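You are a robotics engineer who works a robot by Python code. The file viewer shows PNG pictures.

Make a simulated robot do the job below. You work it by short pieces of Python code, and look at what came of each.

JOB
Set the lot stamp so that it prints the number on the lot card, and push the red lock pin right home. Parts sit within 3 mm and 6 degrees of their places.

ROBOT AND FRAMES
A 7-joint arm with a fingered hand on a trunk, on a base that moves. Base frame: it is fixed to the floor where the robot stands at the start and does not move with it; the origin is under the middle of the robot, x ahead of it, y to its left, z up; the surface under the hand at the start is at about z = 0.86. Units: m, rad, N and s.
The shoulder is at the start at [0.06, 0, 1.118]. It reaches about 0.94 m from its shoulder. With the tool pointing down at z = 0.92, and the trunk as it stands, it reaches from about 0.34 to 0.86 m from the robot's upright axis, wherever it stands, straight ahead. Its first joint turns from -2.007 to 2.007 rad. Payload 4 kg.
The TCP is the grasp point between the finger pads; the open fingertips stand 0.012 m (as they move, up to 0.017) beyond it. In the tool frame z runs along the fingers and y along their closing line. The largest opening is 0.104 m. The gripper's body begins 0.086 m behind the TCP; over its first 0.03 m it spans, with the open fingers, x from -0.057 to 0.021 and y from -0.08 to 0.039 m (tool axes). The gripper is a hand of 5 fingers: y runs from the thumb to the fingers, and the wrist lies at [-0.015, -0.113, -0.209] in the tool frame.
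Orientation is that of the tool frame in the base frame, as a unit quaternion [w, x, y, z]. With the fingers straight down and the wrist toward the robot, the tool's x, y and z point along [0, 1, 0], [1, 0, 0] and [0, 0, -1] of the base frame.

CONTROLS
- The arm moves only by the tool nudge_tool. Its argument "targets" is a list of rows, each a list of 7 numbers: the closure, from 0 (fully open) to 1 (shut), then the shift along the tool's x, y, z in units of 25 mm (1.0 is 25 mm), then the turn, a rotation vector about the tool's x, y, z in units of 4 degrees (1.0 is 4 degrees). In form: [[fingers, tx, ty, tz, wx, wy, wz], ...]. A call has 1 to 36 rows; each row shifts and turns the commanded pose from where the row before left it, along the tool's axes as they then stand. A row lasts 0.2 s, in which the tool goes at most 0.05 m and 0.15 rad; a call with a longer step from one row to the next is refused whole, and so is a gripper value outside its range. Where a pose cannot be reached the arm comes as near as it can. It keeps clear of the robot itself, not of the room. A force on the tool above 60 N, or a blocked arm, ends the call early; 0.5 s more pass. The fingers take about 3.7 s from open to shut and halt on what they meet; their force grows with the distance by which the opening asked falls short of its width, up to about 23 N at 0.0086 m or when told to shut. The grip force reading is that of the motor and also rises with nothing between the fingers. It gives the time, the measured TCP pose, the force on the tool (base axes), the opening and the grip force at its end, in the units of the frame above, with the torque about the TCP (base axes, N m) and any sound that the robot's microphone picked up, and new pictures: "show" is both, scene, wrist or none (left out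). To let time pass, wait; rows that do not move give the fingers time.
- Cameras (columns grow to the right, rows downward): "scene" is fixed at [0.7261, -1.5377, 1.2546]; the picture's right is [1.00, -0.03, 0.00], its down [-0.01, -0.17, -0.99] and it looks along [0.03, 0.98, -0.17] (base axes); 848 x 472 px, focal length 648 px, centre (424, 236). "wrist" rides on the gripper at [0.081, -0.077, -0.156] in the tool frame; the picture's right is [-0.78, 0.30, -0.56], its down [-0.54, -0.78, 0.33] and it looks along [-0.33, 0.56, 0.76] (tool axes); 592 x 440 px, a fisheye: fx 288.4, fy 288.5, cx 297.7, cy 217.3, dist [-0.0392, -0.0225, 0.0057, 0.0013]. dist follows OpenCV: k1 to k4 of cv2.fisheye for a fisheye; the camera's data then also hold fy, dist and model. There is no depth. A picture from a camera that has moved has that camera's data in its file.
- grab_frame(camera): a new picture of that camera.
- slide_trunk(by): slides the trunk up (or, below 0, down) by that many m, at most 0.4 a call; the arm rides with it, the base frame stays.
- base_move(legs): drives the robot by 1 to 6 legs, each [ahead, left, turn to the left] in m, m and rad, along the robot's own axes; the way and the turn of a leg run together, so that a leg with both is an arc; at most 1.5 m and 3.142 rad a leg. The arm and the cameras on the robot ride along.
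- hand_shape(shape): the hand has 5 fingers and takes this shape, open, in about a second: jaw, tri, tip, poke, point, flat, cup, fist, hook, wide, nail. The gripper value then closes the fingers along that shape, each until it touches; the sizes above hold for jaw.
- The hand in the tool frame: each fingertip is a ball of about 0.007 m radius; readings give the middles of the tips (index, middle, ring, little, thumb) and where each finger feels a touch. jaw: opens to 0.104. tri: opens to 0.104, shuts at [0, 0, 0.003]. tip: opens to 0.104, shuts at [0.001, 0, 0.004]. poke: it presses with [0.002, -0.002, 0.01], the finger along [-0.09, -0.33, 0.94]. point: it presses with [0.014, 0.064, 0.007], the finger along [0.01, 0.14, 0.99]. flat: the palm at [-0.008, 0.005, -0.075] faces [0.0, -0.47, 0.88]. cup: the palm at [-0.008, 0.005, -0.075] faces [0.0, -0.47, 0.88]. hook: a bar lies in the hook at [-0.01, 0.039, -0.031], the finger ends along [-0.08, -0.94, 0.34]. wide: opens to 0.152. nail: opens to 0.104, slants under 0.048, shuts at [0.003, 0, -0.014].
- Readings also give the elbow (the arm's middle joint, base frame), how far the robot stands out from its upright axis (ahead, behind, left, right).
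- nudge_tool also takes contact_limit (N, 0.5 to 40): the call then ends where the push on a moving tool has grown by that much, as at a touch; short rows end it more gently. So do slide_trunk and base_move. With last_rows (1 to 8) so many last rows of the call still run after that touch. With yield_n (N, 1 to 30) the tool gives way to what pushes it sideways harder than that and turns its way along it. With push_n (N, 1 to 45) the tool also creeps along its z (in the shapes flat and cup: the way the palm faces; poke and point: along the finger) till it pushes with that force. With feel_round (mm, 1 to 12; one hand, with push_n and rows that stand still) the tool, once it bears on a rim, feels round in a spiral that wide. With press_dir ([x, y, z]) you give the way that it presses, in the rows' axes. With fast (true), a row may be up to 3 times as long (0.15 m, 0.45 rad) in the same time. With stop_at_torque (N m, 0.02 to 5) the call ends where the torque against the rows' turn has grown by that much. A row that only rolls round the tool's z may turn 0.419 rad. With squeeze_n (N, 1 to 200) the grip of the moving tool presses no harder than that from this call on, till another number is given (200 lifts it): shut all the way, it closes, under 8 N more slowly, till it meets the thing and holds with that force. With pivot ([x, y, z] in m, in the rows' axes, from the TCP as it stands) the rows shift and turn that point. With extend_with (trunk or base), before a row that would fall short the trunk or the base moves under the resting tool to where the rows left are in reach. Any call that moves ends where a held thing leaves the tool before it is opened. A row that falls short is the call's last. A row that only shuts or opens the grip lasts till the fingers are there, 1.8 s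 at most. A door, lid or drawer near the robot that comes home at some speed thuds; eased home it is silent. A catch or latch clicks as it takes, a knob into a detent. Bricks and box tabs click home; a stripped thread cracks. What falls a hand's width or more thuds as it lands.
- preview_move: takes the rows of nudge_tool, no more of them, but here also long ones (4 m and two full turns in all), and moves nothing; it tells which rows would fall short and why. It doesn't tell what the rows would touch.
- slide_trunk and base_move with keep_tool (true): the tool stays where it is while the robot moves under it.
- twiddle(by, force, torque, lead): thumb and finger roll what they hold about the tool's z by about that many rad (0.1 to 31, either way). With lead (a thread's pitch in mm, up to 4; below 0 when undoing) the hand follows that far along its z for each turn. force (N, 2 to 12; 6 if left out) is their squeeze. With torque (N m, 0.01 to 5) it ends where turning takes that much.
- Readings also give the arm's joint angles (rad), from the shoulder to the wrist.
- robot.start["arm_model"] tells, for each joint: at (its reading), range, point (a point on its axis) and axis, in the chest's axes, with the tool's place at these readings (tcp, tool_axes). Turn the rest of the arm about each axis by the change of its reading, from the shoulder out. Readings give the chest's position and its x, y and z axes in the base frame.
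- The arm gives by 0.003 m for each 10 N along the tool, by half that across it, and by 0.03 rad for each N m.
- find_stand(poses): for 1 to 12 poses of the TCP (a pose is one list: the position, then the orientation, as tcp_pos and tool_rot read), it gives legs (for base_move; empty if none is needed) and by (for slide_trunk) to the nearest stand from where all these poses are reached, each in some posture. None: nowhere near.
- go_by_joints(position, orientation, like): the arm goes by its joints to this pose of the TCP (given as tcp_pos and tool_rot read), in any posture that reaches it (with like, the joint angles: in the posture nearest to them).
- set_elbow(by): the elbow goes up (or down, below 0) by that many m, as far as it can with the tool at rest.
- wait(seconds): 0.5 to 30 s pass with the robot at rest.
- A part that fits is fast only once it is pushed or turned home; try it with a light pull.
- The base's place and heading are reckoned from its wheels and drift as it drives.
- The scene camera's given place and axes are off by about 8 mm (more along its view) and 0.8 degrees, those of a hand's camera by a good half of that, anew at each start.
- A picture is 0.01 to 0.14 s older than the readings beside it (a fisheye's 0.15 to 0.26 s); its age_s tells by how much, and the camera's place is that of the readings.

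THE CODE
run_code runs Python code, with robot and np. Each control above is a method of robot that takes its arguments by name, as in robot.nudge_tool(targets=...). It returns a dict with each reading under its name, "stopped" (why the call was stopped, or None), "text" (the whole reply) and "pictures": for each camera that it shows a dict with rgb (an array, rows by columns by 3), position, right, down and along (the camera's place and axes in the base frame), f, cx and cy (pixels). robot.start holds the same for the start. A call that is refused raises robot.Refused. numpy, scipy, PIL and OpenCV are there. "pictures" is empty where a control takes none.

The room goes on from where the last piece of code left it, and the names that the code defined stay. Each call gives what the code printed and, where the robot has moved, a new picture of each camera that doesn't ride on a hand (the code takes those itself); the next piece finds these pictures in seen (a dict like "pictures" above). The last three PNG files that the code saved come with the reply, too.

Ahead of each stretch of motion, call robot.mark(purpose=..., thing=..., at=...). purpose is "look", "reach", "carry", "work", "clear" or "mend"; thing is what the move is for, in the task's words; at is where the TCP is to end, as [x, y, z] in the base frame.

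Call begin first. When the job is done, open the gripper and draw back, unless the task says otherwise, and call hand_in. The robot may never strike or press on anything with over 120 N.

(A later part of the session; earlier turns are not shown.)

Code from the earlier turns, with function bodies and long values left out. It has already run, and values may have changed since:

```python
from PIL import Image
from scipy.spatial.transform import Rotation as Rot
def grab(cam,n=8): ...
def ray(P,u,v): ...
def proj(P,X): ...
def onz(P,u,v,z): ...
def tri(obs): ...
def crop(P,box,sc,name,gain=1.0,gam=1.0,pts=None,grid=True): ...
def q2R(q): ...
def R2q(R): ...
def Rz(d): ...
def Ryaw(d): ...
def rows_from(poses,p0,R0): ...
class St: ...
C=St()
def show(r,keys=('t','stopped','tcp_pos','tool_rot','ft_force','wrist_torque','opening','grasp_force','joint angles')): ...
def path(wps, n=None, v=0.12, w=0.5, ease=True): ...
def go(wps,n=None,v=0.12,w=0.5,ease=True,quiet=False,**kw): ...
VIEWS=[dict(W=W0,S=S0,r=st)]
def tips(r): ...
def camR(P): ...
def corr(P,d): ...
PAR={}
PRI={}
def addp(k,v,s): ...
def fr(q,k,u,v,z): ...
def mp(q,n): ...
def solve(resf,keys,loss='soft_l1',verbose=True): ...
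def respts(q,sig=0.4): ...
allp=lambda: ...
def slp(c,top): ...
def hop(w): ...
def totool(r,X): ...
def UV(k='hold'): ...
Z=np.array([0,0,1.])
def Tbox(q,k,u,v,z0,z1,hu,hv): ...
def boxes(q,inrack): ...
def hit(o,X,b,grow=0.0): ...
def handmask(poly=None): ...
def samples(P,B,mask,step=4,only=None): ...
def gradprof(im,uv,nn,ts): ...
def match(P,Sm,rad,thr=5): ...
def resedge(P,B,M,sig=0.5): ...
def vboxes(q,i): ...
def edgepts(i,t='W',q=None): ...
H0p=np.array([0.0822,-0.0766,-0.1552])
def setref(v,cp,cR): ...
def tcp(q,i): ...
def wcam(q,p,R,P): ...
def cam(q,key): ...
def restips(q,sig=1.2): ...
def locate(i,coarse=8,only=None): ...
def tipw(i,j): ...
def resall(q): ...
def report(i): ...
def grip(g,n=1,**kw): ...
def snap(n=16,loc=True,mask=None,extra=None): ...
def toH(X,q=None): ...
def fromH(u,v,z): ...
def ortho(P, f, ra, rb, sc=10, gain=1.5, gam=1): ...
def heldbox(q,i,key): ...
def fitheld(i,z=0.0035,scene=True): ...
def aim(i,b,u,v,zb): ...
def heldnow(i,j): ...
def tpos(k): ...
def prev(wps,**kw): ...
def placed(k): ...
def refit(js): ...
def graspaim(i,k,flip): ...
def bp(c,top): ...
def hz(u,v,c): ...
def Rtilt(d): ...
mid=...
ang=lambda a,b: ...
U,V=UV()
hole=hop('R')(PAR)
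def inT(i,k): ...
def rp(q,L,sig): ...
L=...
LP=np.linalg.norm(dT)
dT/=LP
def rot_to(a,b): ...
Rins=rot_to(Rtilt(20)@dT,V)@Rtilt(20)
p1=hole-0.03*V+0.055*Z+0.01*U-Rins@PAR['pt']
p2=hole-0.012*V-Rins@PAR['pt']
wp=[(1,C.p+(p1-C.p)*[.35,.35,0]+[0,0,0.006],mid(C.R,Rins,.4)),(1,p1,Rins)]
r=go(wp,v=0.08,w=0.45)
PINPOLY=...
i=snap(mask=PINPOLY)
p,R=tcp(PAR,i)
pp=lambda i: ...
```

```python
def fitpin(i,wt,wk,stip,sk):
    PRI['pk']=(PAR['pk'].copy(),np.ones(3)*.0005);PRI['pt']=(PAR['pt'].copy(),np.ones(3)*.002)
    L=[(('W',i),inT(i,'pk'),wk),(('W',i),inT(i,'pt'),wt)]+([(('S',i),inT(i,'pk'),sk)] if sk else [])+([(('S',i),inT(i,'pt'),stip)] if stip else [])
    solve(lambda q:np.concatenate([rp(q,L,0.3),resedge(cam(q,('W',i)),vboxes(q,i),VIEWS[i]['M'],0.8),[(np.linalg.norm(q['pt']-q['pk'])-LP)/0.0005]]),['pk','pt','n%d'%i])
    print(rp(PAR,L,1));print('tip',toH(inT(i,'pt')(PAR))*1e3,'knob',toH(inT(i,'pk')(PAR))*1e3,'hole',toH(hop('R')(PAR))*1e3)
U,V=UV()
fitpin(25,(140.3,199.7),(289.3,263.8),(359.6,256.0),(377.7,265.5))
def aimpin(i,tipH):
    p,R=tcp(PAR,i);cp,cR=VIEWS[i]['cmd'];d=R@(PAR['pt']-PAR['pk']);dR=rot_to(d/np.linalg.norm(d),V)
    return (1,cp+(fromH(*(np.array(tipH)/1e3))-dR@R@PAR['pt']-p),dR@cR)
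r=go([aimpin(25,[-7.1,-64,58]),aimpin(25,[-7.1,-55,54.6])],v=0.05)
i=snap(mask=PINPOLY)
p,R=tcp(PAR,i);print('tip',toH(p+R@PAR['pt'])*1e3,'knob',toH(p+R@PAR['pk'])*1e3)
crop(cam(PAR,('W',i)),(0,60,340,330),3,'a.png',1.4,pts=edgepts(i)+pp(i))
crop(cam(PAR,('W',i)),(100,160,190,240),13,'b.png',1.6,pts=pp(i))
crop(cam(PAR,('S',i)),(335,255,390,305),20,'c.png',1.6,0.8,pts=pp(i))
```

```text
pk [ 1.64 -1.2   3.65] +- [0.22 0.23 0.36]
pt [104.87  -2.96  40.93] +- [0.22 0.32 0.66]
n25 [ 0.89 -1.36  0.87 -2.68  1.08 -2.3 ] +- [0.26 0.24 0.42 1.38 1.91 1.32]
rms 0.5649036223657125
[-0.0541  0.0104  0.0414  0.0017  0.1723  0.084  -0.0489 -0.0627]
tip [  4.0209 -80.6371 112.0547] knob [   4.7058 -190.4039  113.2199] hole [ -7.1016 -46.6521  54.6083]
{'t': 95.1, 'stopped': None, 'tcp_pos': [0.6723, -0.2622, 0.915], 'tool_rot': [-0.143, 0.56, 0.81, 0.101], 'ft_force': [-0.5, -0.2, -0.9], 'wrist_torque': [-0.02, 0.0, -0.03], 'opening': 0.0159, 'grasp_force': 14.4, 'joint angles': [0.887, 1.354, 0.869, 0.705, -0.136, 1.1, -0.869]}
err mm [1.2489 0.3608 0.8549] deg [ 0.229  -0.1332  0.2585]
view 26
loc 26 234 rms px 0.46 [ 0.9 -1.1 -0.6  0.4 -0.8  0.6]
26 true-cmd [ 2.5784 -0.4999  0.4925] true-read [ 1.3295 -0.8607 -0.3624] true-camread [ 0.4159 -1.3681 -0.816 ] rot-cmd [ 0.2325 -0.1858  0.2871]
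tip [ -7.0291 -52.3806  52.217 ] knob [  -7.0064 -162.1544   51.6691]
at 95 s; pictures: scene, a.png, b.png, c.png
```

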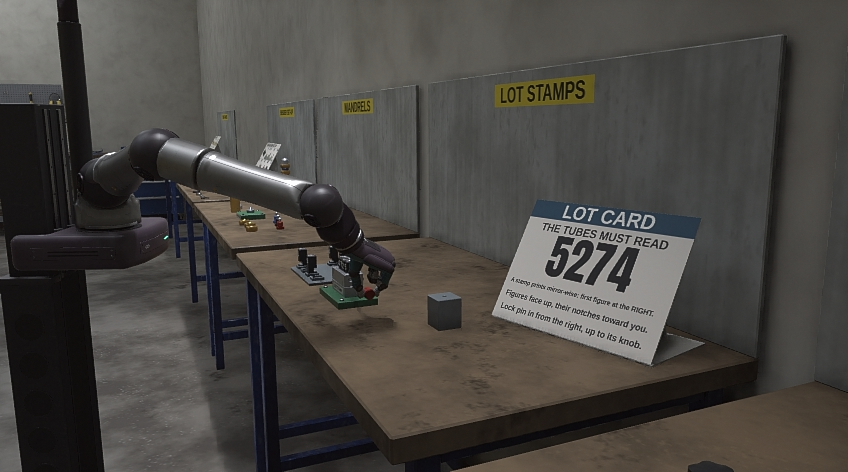

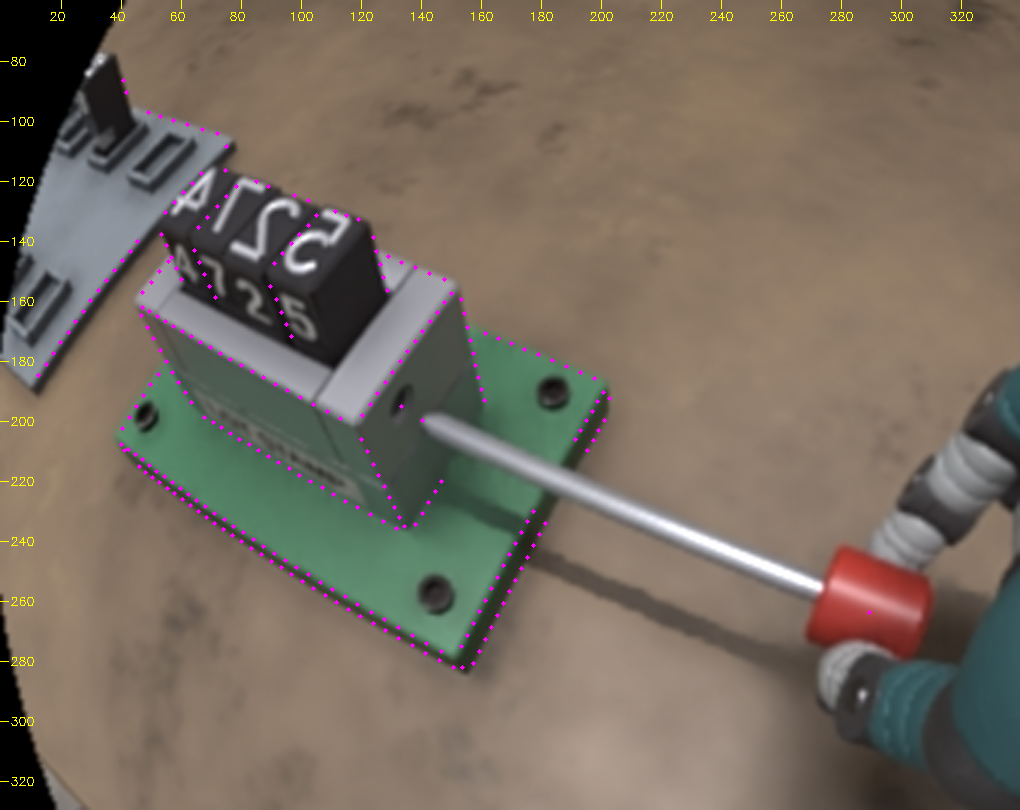

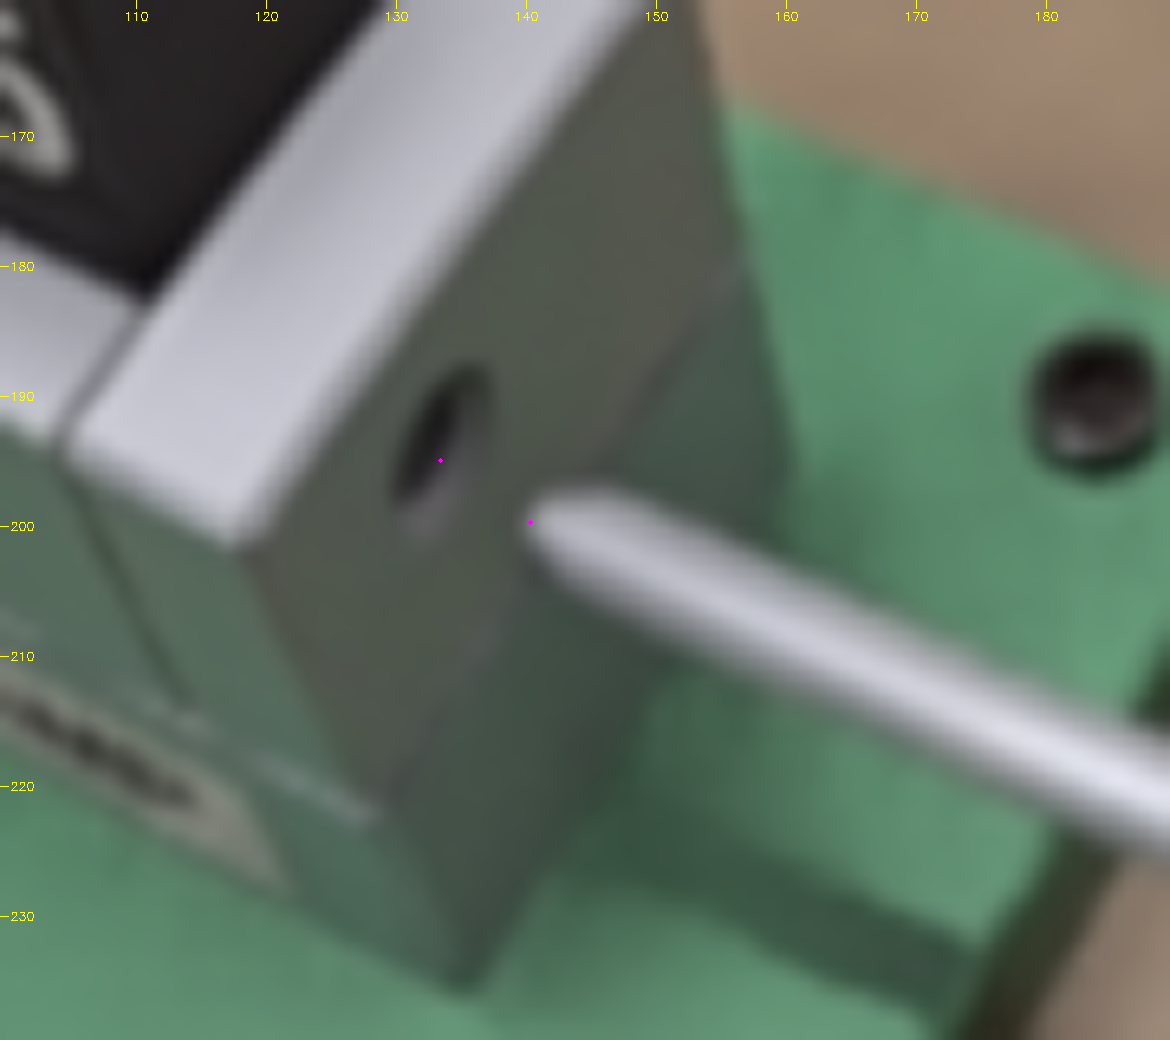

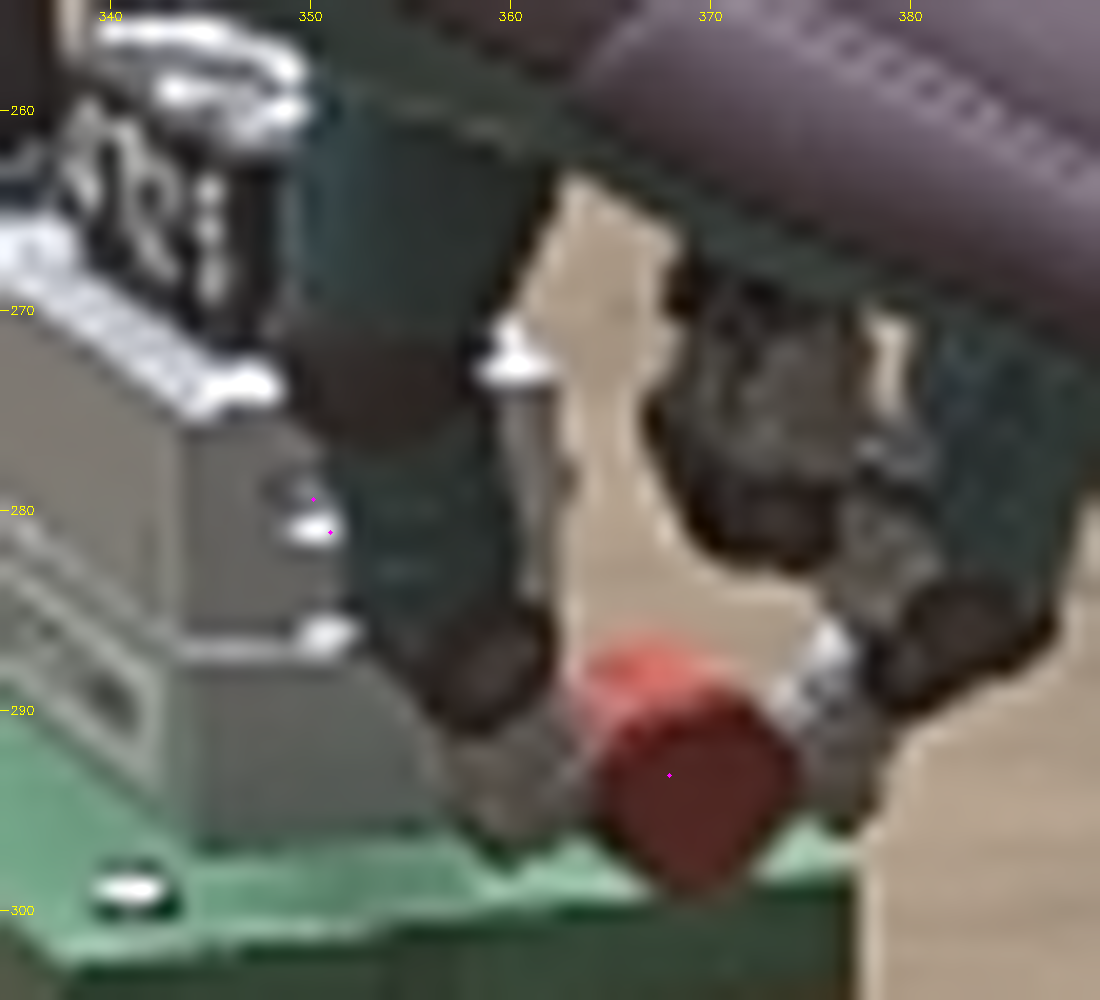

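```python
robot.mark(purpose='work',thing='red lock pin',at=list(hole-0.012*V))
r=go([aimpin(26,[-6.9,-49.5,54.7]),aimpin(26,[-6.9,-45,54.7]),aimpin(26,[-6.9,-12,54.7])],v=0.018,contact_limit=5);print(r['fingertips'],r.get('touch'))
i=snap(mask=PINPOLY)
p,R=tcp(PAR,i);print('tip',toH(p+R@PAR['pt'])*1e3,'knob',toH(p+R@PAR['pk'])*1e3)
def pl(i): return [inT(i,'pt')(PAR)*t+inT(i,'pk')(PAR)*(1-t) for t in np.linspace(0,1,12)]+[hop('R')(PAR)]
crop(cam(PAR,('W',i)),(60,110,330,310),4,'a.png',1.4,pts=edgepts(i)+pl(i))
crop(cam(PAR,('W',i)),(130,170,220,250),13,'b.png',1.6,pts=pl(i))
crop(cam(PAR,('S',i)),(335,255,390,305),20,'c.png',1.6,0.8,pts=pp(i))
```

```text
{'t': 98.3, 'stopped': None, 'tcp_pos': [0.6581, -0.2242, 0.9191], 'tool_rot': [-0.14, 0.56, 0.811, 0.097], 'ft_force': [0.7, 0.3, 0.0], 'wrist_torque': [0.0, 0.01, -0.03], 'opening': 0.0159, 'grasp_force': 14.6, 'joint angles': [0.939, 1.264, 0.869, 0.948, -0.129, 0.955, -0.827]}
err mm [1.8101 0.761  1.91  ] deg [-0.0806 -0.0638  0.3662]
[[-0.0001, 0.014, 0.005], [-0.0079, -0.0018, -0.0591], [-0.0253, -0.0034, -0.0665], [-0.0368, -0.0067, -0.0701], [0.0002, -0.0169, 0.0033]] [[0.0003, 0.01, 0.0036], None, None, None, [0.0, -0.0124, 0.0026]]
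view 27
loc 27 248 rms px 0.41 [ 1.  -1.6 -1.5  3.2  0.9 -0.7]
27 true-cmd [ 2.8973 -1.4678 -0.1523] true-read [ 1.0872 -2.2289 -2.0623] true-camread [ 1.0085 -0.8816 -0.9123] rot-cmd [ 0.1714 -0.0059  0.3122]
tip [ -7.0165 -13.0174  54.0766] knob [  -6.9702 -122.7925   54.0594]
at 98 s; pictures: scene, a.png, b.png, c.png
```

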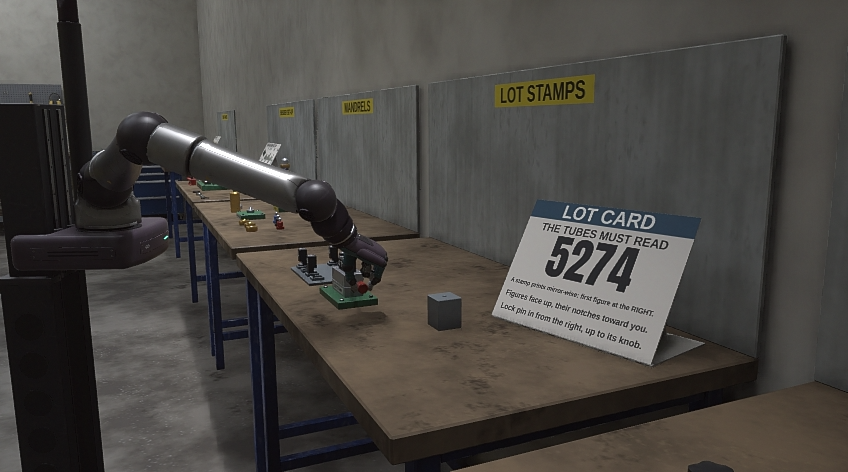

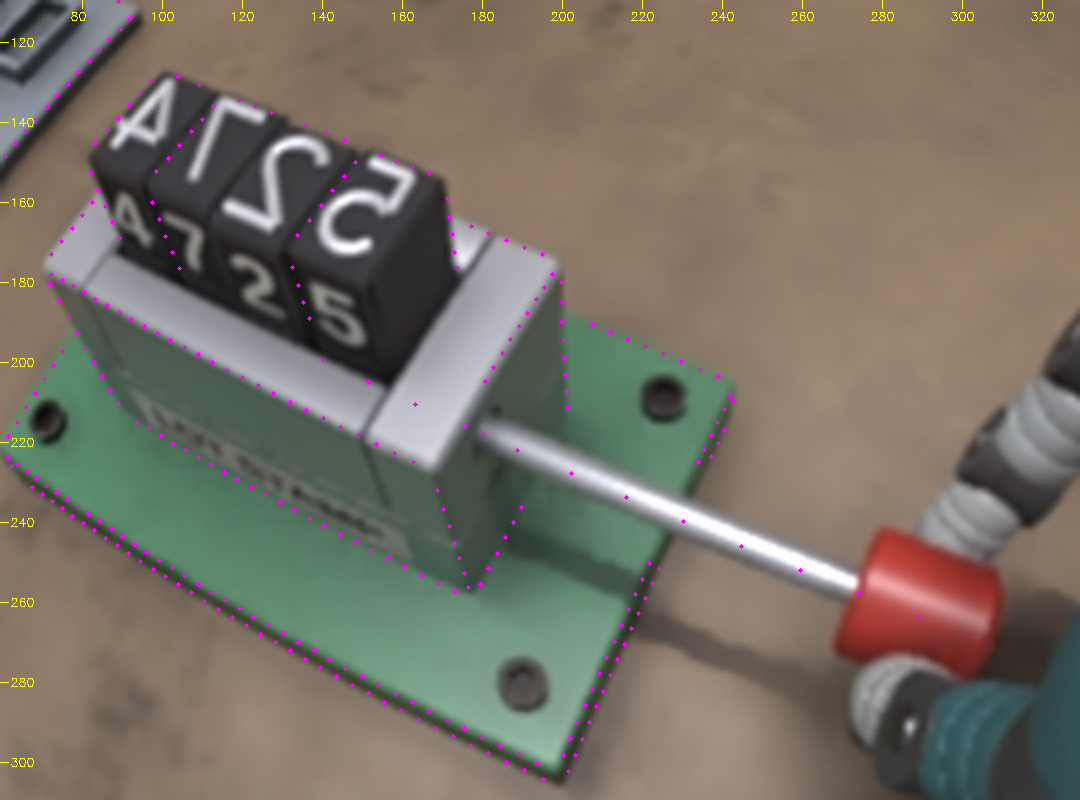

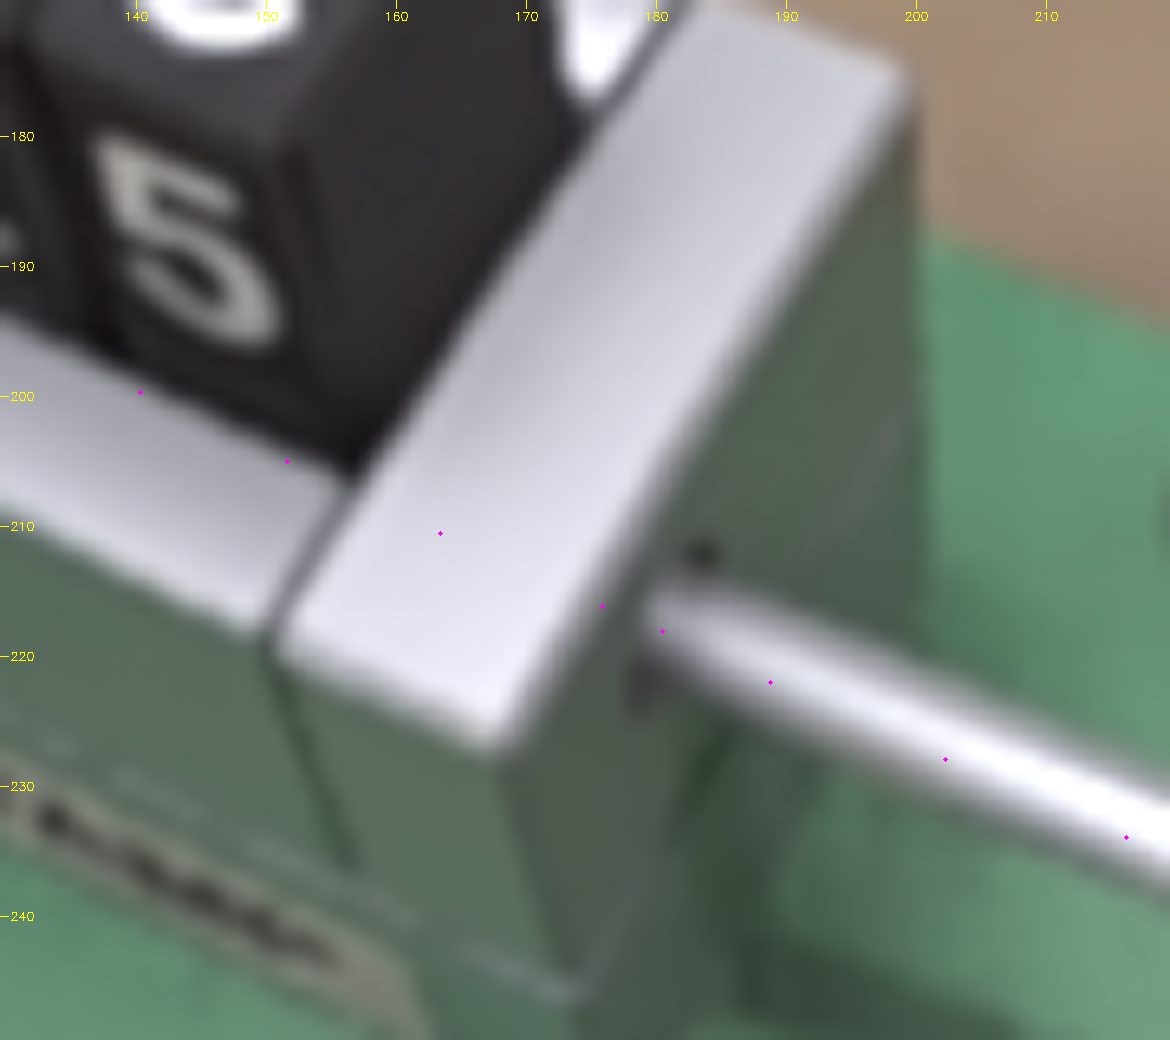

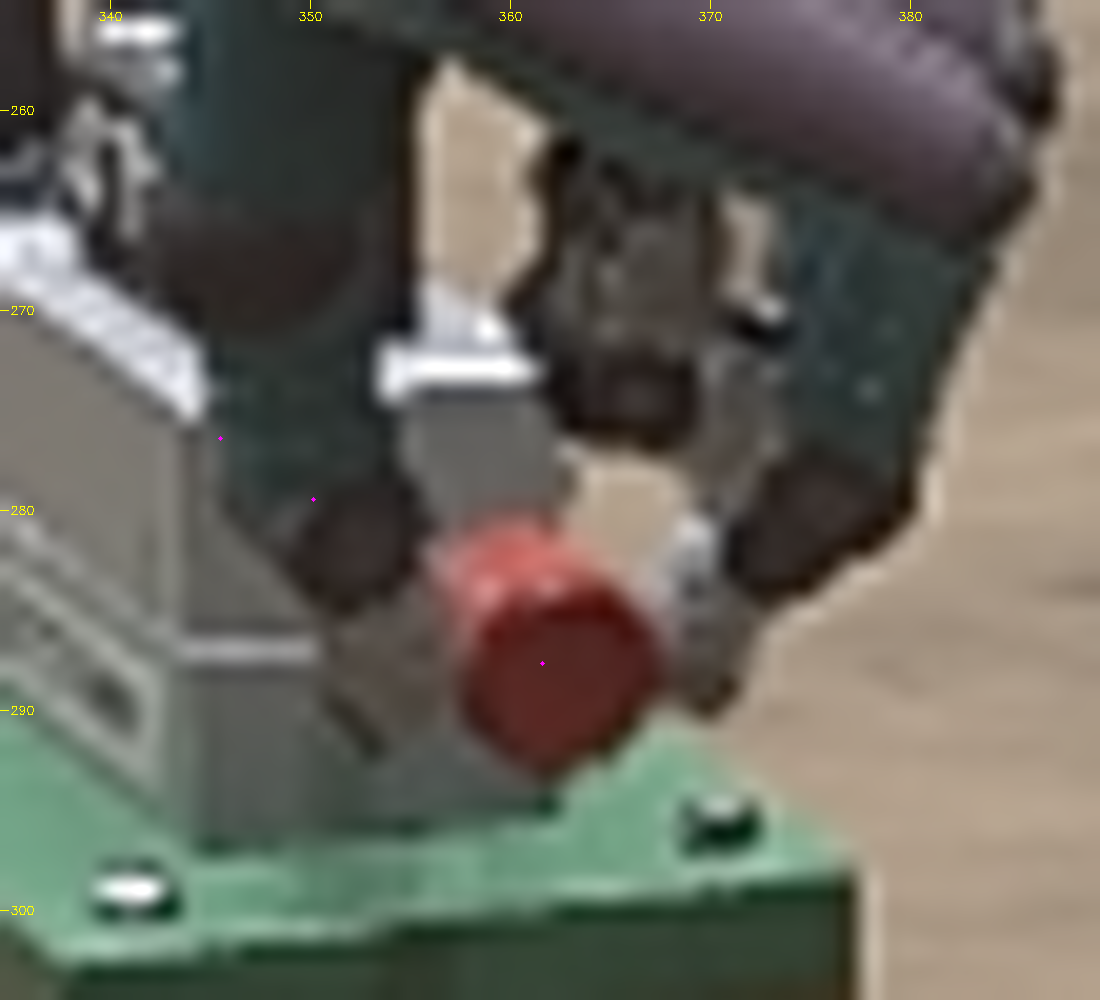

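```python
r=go([aimpin(27,[-7.0,5,54.4]),aimpin(27,[-7.0,56.5,54.4])],v=0.02,contact_limit=6);print(r['text'])
i=snap(mask=[(290,225),(300,195),(340,155),(385,135),(440,155),(530,235),(592,225),(592,440),(455,440),(452,385),(410,318),(335,338),(272,316),(262,266),(274,238)])
p,R=tcp(PAR,i);print('tip',toH(p+R@PAR['pt'])*1e3,'knob',toH(p+R@PAR['pk'])*1e3)
crop(cam(PAR,('W',i)),(110,140,340,340),5,'a.png',1.4,pts=edgepts(i)+pl(i))
crop(cam(PAR,('W',i)),(240,220,330,310),12,'b.png',1.6)
crop(cam(PAR,('S',i)),(325,250,380,300),20,'c.png',1.6,0.8,pts=pp(i))
```

```text
{'t': 103.0, 'stopped': "stopped in row 20: the force on the tool changed by as much as was asked; the commanded pose now lies on the row's line, as far along as the tool got", 'tcp_pos': [0.6345, -0.1644, 0.9205], 'tool_rot': [-0.137, 0.562, 0.81, 0.095], 'ft_force': [1.1, -2.2, 0.9], 'wrist_torque': [0.01, 0.01, -0.03], 'opening': 0.0159, 'grasp_force': 13.7, 'joint angles': [0.979, 1.152, 0.874, 1.237, -0.11, 0.761, -0.77]}
err mm [0. 0. 0.] deg [0. 0. 0.]
t: 103.0
tcp_pos: [0.6345, -0.1644, 0.9205]
tool_rot: [-0.137, 0.562, 0.81, 0.095]
ft_force: [1.1, -2.2, 0.9]
wrist_torque: [0.01, 0.01, -0.03]
opening: 0.0159
grasp_force: 13.7
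shape: tip
fingertips: [[-0.0001, 0.014, 0.005], [-0.0079, -0.0018, -0.0591], [-0.0253, -0.0034, -0.0665], [-0.0368, -0.0067, -0.0701], [0.0002, -0.0169, 0.0033]]
touch: [[-0.0003, 0.0099, 0.0044], -, -, -, [-0.001, -0.0122, 0.0031]]
joint angles: [0.979, 1.152, 0.874, 1.237, -0.11, 0.761, -0.77]
elbow: [0.2372, -0.2637, 1.2628]
joints allow a turn about the tool's z of: [2.793, -1.222]
trunk travel left (down, up): [-0.699, 0.291]
robot x, y, heading: [0.0017, -0.0001, -0.004]
stands out: [0.692, 0.276, 0.276, 0.349]
chest position: [0.002, -0.0012, 1.1187]
chest axes: [[1.0, 0.0002, -0.0019], [-0.0002, 1.0, 0.001], [0.0019, -0.001, 1.0]]
stopped in row 20: the force on the tool changed by as much as was asked; the commanded pose now lies on the row's line, as far along as the tool got
view 28
loc 28 302 rms px 0.45 [-0.2 -1.  -1.1  5.2 -1.9 -2.7]
28 true-cmd [ 0.2109 -2.0386 -1.5493] true-read [ 0.2109 -2.0386 -1.5493] true-camread [-0.699   0.1264 -0.6803] rot-cmd [ 0.3674 -0.061  -0.2074]
tip [-6.9043 51.7564 55.3034] knob [ -7.6361 -58.0144  55.9533]
at 103 s; pictures: scene, a.png, b.png, c.png
```

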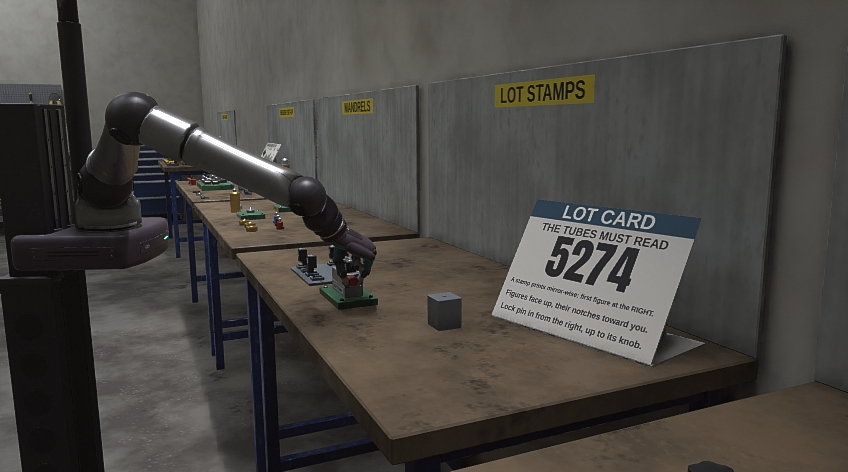

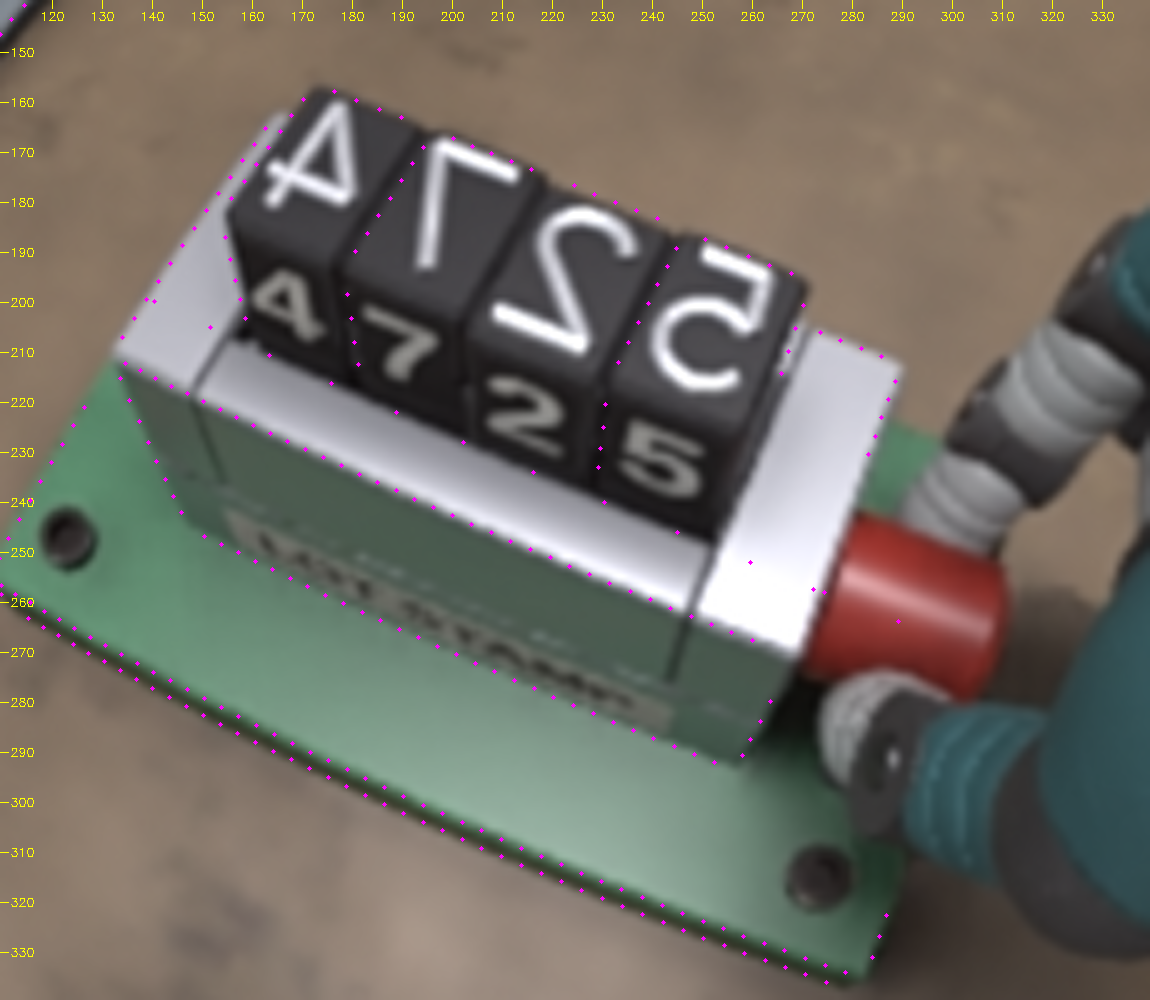

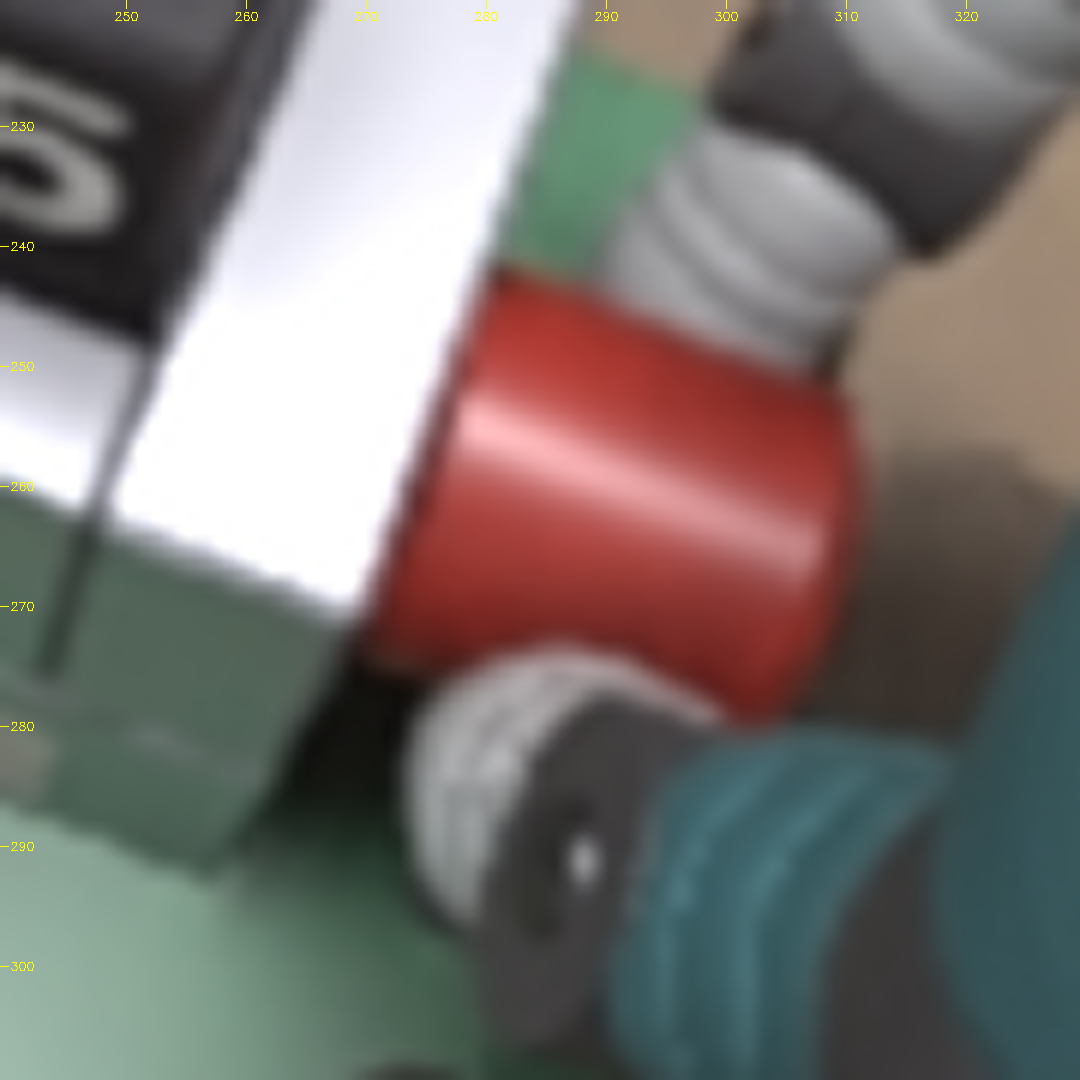

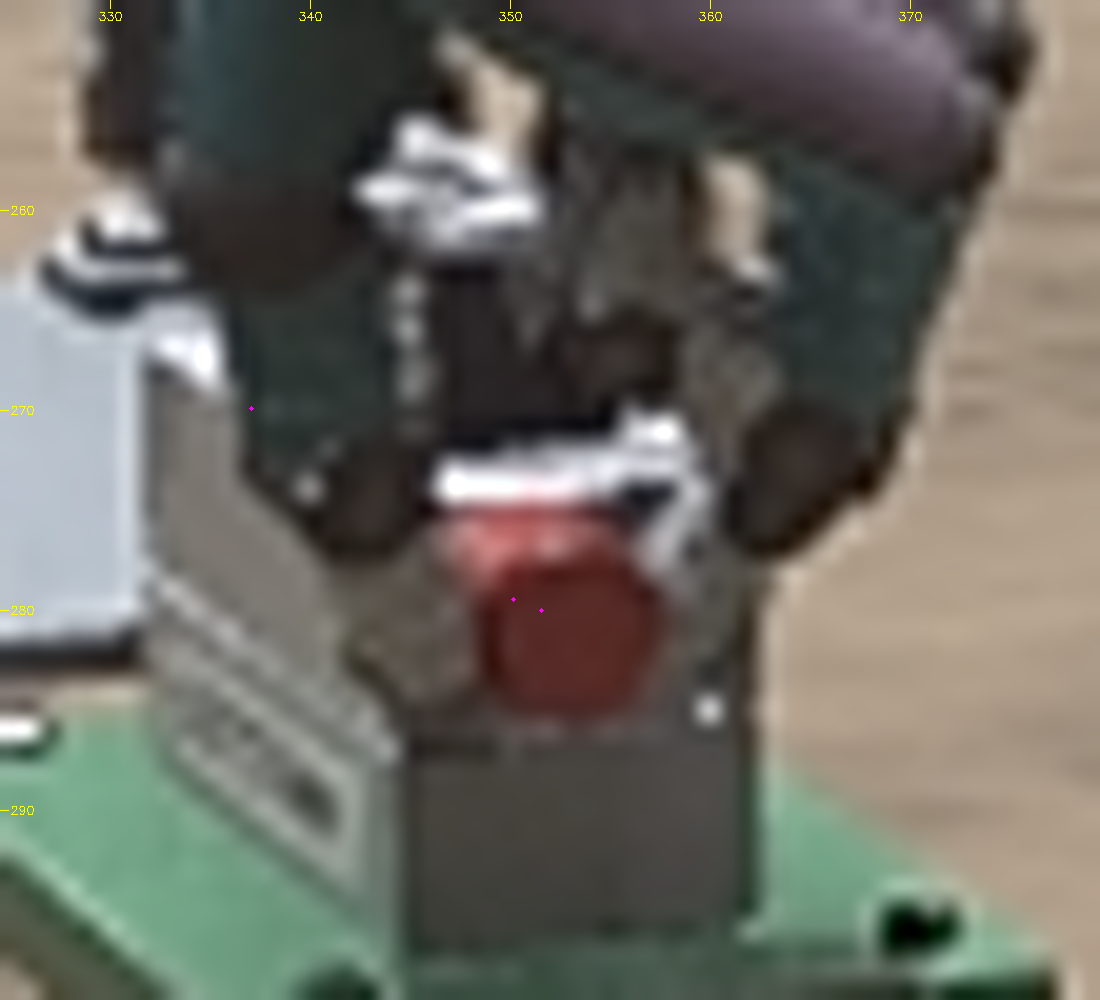

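```python
r=go([(1,C.p+0.0025*V-0.0005*Z,C.R)],n=3,ease=False,contact_limit=8);print(r['text'])
i=snap(mask=[(290,225),(300,195),(340,155),(385,135),(440,155),(530,235),(592,225),(592,440),(455,440),(452,385),(410,318),(335,338),(272,316),(262,266),(274,238)])
p,R=tcp(PAR,i);print('tip',toH(p+R@PAR['pt'])*1e3,'knob',toH(p+R@PAR['pk'])*1e3)
ims=[ortho(cam(PAR,('W',k)),lambda a,b:fromH(b/1e3,a/1e3,0.0645),(-25,-80),(15,-35),11,1.3) for k in (28,i)]
Image.fromarray(np.vstack(ims)).save('a.png')
```

```text
{'t': 103.7, 'stopped': None, 'tcp_pos': [0.6342, -0.1644, 0.9205], 'tool_rot': [-0.137, 0.562, 0.81, 0.095], 'ft_force': [1.9, -2.9, -1.1], 'wrist_torque': [-0.04, 0.0, 0.04], 'opening': 0.0159, 'grasp_force': 13.8, 'joint angles': [0.981, 1.15, 0.874, 1.241, -0.11, 0.759, -0.77]}
err mm [ 0.6197 -2.3247  0.5   ] deg [ 0. -0.  0.]
t: 103.7
tcp_pos: [0.6342, -0.1644, 0.9205]
tool_rot: [-0.137, 0.562, 0.81, 0.095]
ft_force: [1.9, -2.9, -1.1]
wrist_torque: [-0.04, 0.0, 0.04]
opening: 0.0159
grasp_force: 13.8
shape: tip
fingertips: [[-0.0001, 0.014, 0.005], [-0.0079, -0.0018, -0.0591], [-0.0253, -0.0034, -0.0665], [-0.0368, -0.0067, -0.0701], [0.0002, -0.0169, 0.0033]]
touch: [[0.0003, 0.0091, 0.0037], -, -, -, [-0.0014, -0.0118, 0.003]]
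joint angles: [0.981, 1.15, 0.874, 1.241, -0.11, 0.759, -0.77]
elbow: [0.2364, -0.2659, 1.2597]
joints allow a turn about the tool's z of: [2.793, -1.222]
trunk travel left (down, up): [-0.699, 0.291]
robot x, y, heading: [0.0017, -0.0001, -0.004]
stands out: [0.692, 0.276, 0.276, 0.349]
chest position: [0.0021, -0.0013, 1.1187]
chest axes: [[1.0, -0.0001, -0.002], [0.0001, 1.0, 0.0011], [0.002, -0.0011, 1.0]]
view 29
loc 29 301 rms px 0.44 [-0.1 -1.1 -1.4  6.1 -1.6 -2.2]
29 true-cmd [ 0.972  -4.4264 -1.2638] true-read [ 0.3524 -2.1017 -1.7638] true-camread [-0.5002 -0.083  -1.0142] rot-cmd [ 0.4094 -0.0572 -0.1948]
tip [-7.099  51.7585 55.1681] knob [ -7.8068 -58.0129  55.7405]
at 104 s; pictures: scene, a.png
```

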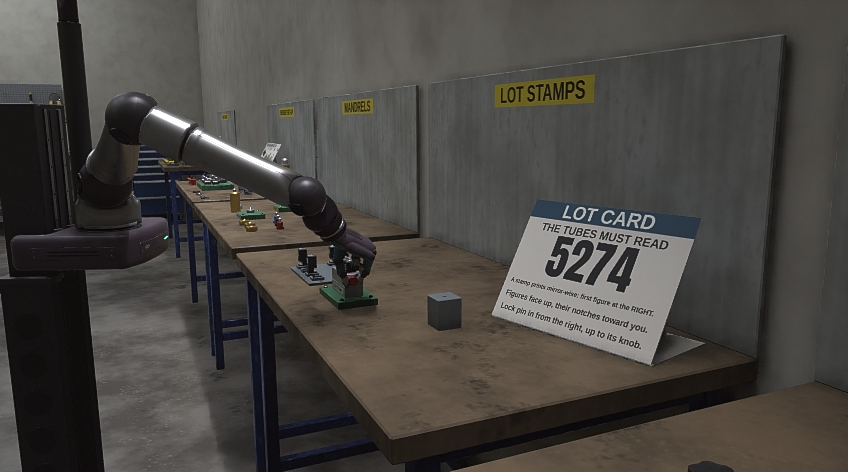

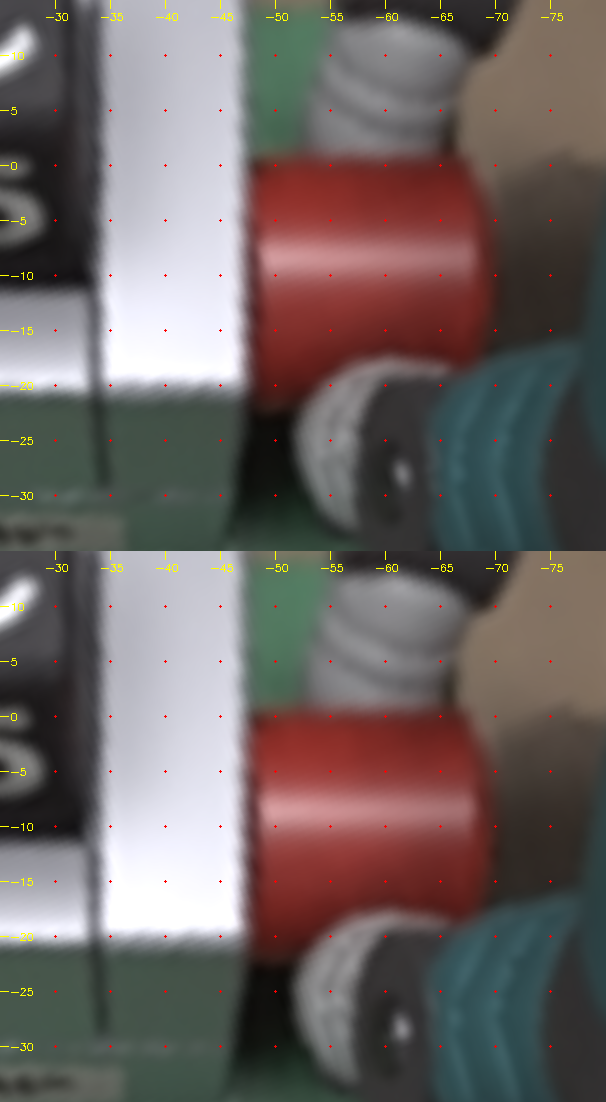

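```python
a=C.p.copy();end=a-0.03*V-0.01*U+0.15*Z
robot.mark(purpose='clear',thing='red lock pin',at=list(end))
r=grip(0.55);print(r['opening'],r['fingertips'],r.get('touch'),r['ft_force'])
assert r['opening']>0.035 and not r.get('touch')
r=go([(0.5,a-0.012*V+0.035*Z,C.R),(0.0,end,C.R)],v=0.09)
i=snap(mask=[(298,195),(305,165),(385,135),(440,155),(592,225),(592,440),(240,380),(245,320),(305,280),(320,235)])
crop(cam(PAR,('W',i)),(0,0,592,440),2,'a.png',1.4)
im=ortho(cam(PAR,('W',i)),lambda a,b:fromH(b/1e3,a/1e3,0.06),(75,-85),(45,-40),7,1.4);Image.fromarray(im).save('b.png')
crop(cam(PAR,('S',i)),(285,235,385,315),12,'c.png',1.5,0.8)
```

```text
0.0468 [[0.0001, 0.0305, 0.0041], [-0.0074, -0.0036, -0.0475], [-0.0253, -0.0083, -0.0558], [-0.0361, -0.0079, -0.063], [-0.0003, -0.0322, 0.0035]] None [0.3, 0.4, -0.4]
{'t': 108.9, 'stopped': None, 'tcp_pos': [0.6352, -0.196, 1.0682], 'tool_rot': [-0.138, 0.562, 0.81, 0.096], 'ft_force': [-0.2, -0.3, -0.7], 'wrist_torque': [-0.01, 0.0, 0.0], 'opening': 0.1003, 'grasp_force': 0.0, 'joint angles': [0.99, 0.965, 0.916, 1.063, -0.045, 1.07, -0.686]}
err mm [-0.1177 -2.3497 -1.8   ] deg [ 0.1572  0.0284 -0.0048]
view 30
loc 30 223 rms px 0.44 [ 0.1 -0.9  1.3 -4.2  4.5 -3.7]
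30 true-cmd [-0.2672 -3.6101 -0.363 ] true-read [-0.1494 -1.2604  1.437 ] true-camread [ 0.3809 -0.5632  1.172 ] rot-cmd [-0.0294  0.2815 -0.2385]
at 109 s; pictures: scene, a.png, b.png, c.png
```

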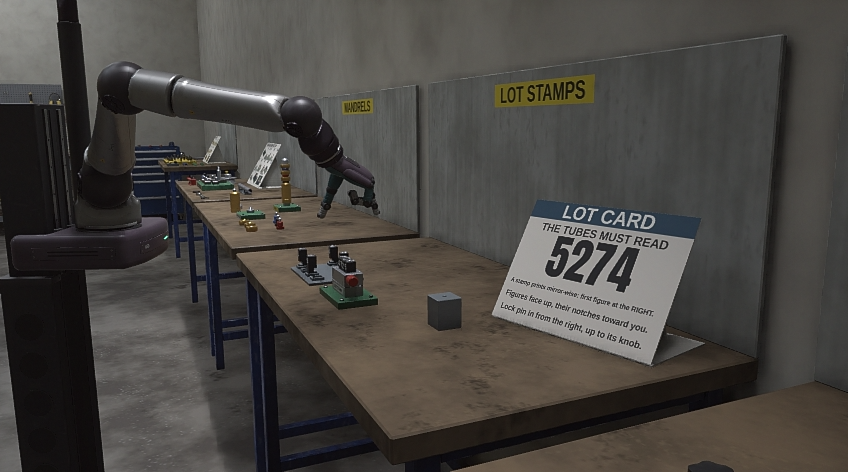

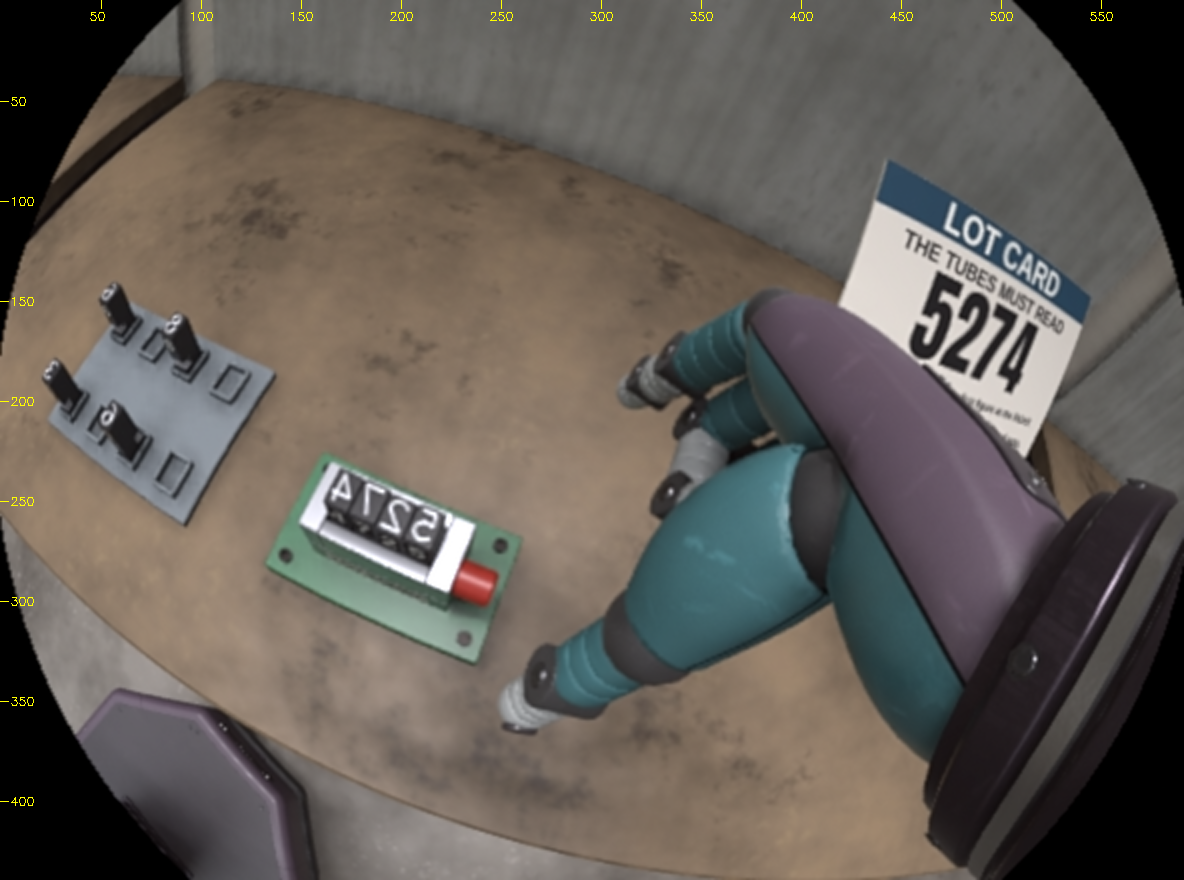

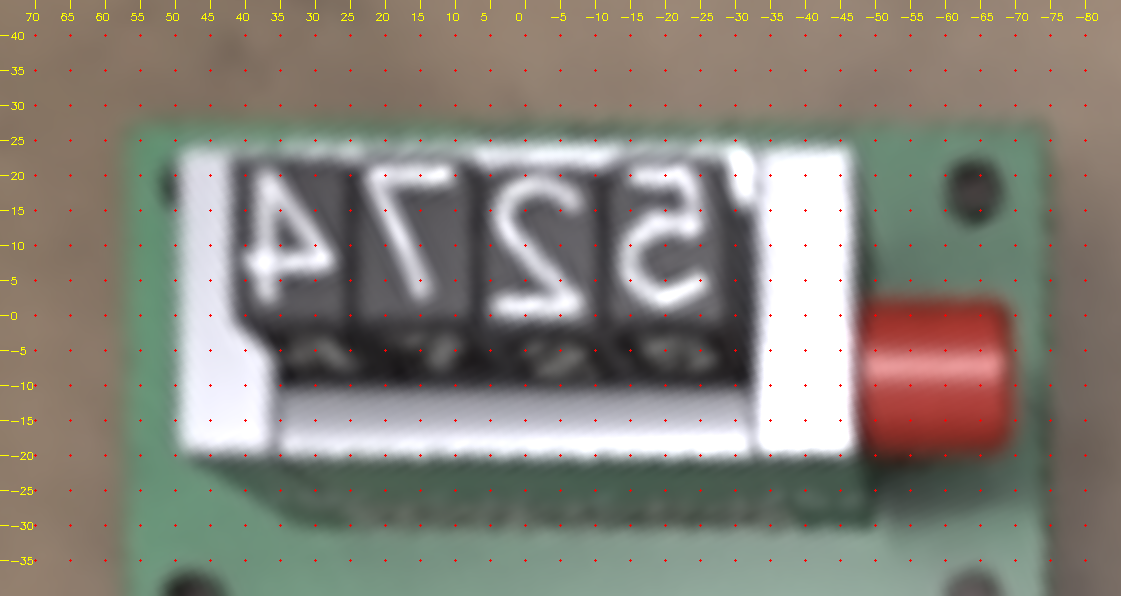

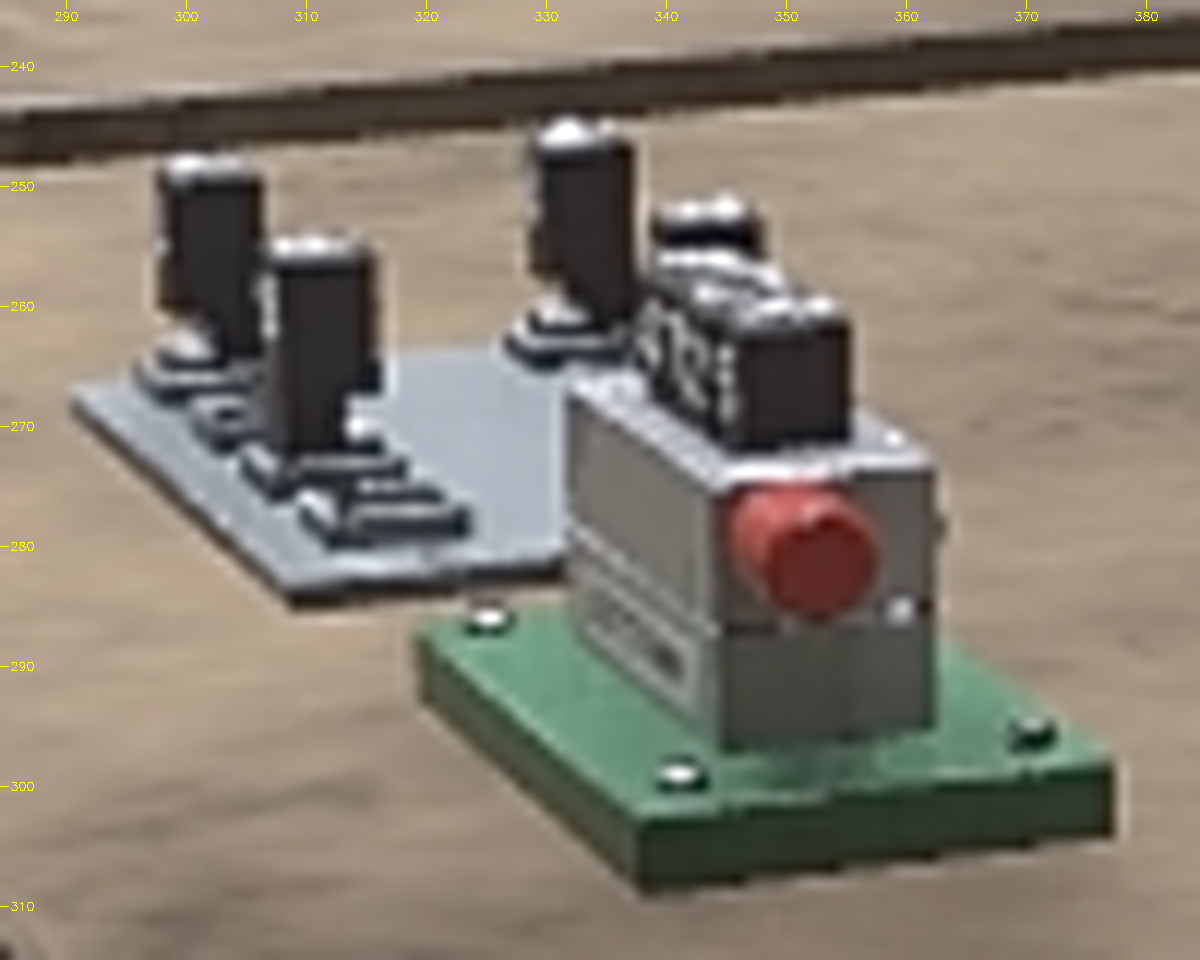

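Request:
hand_in()

```text
Handed in.
```

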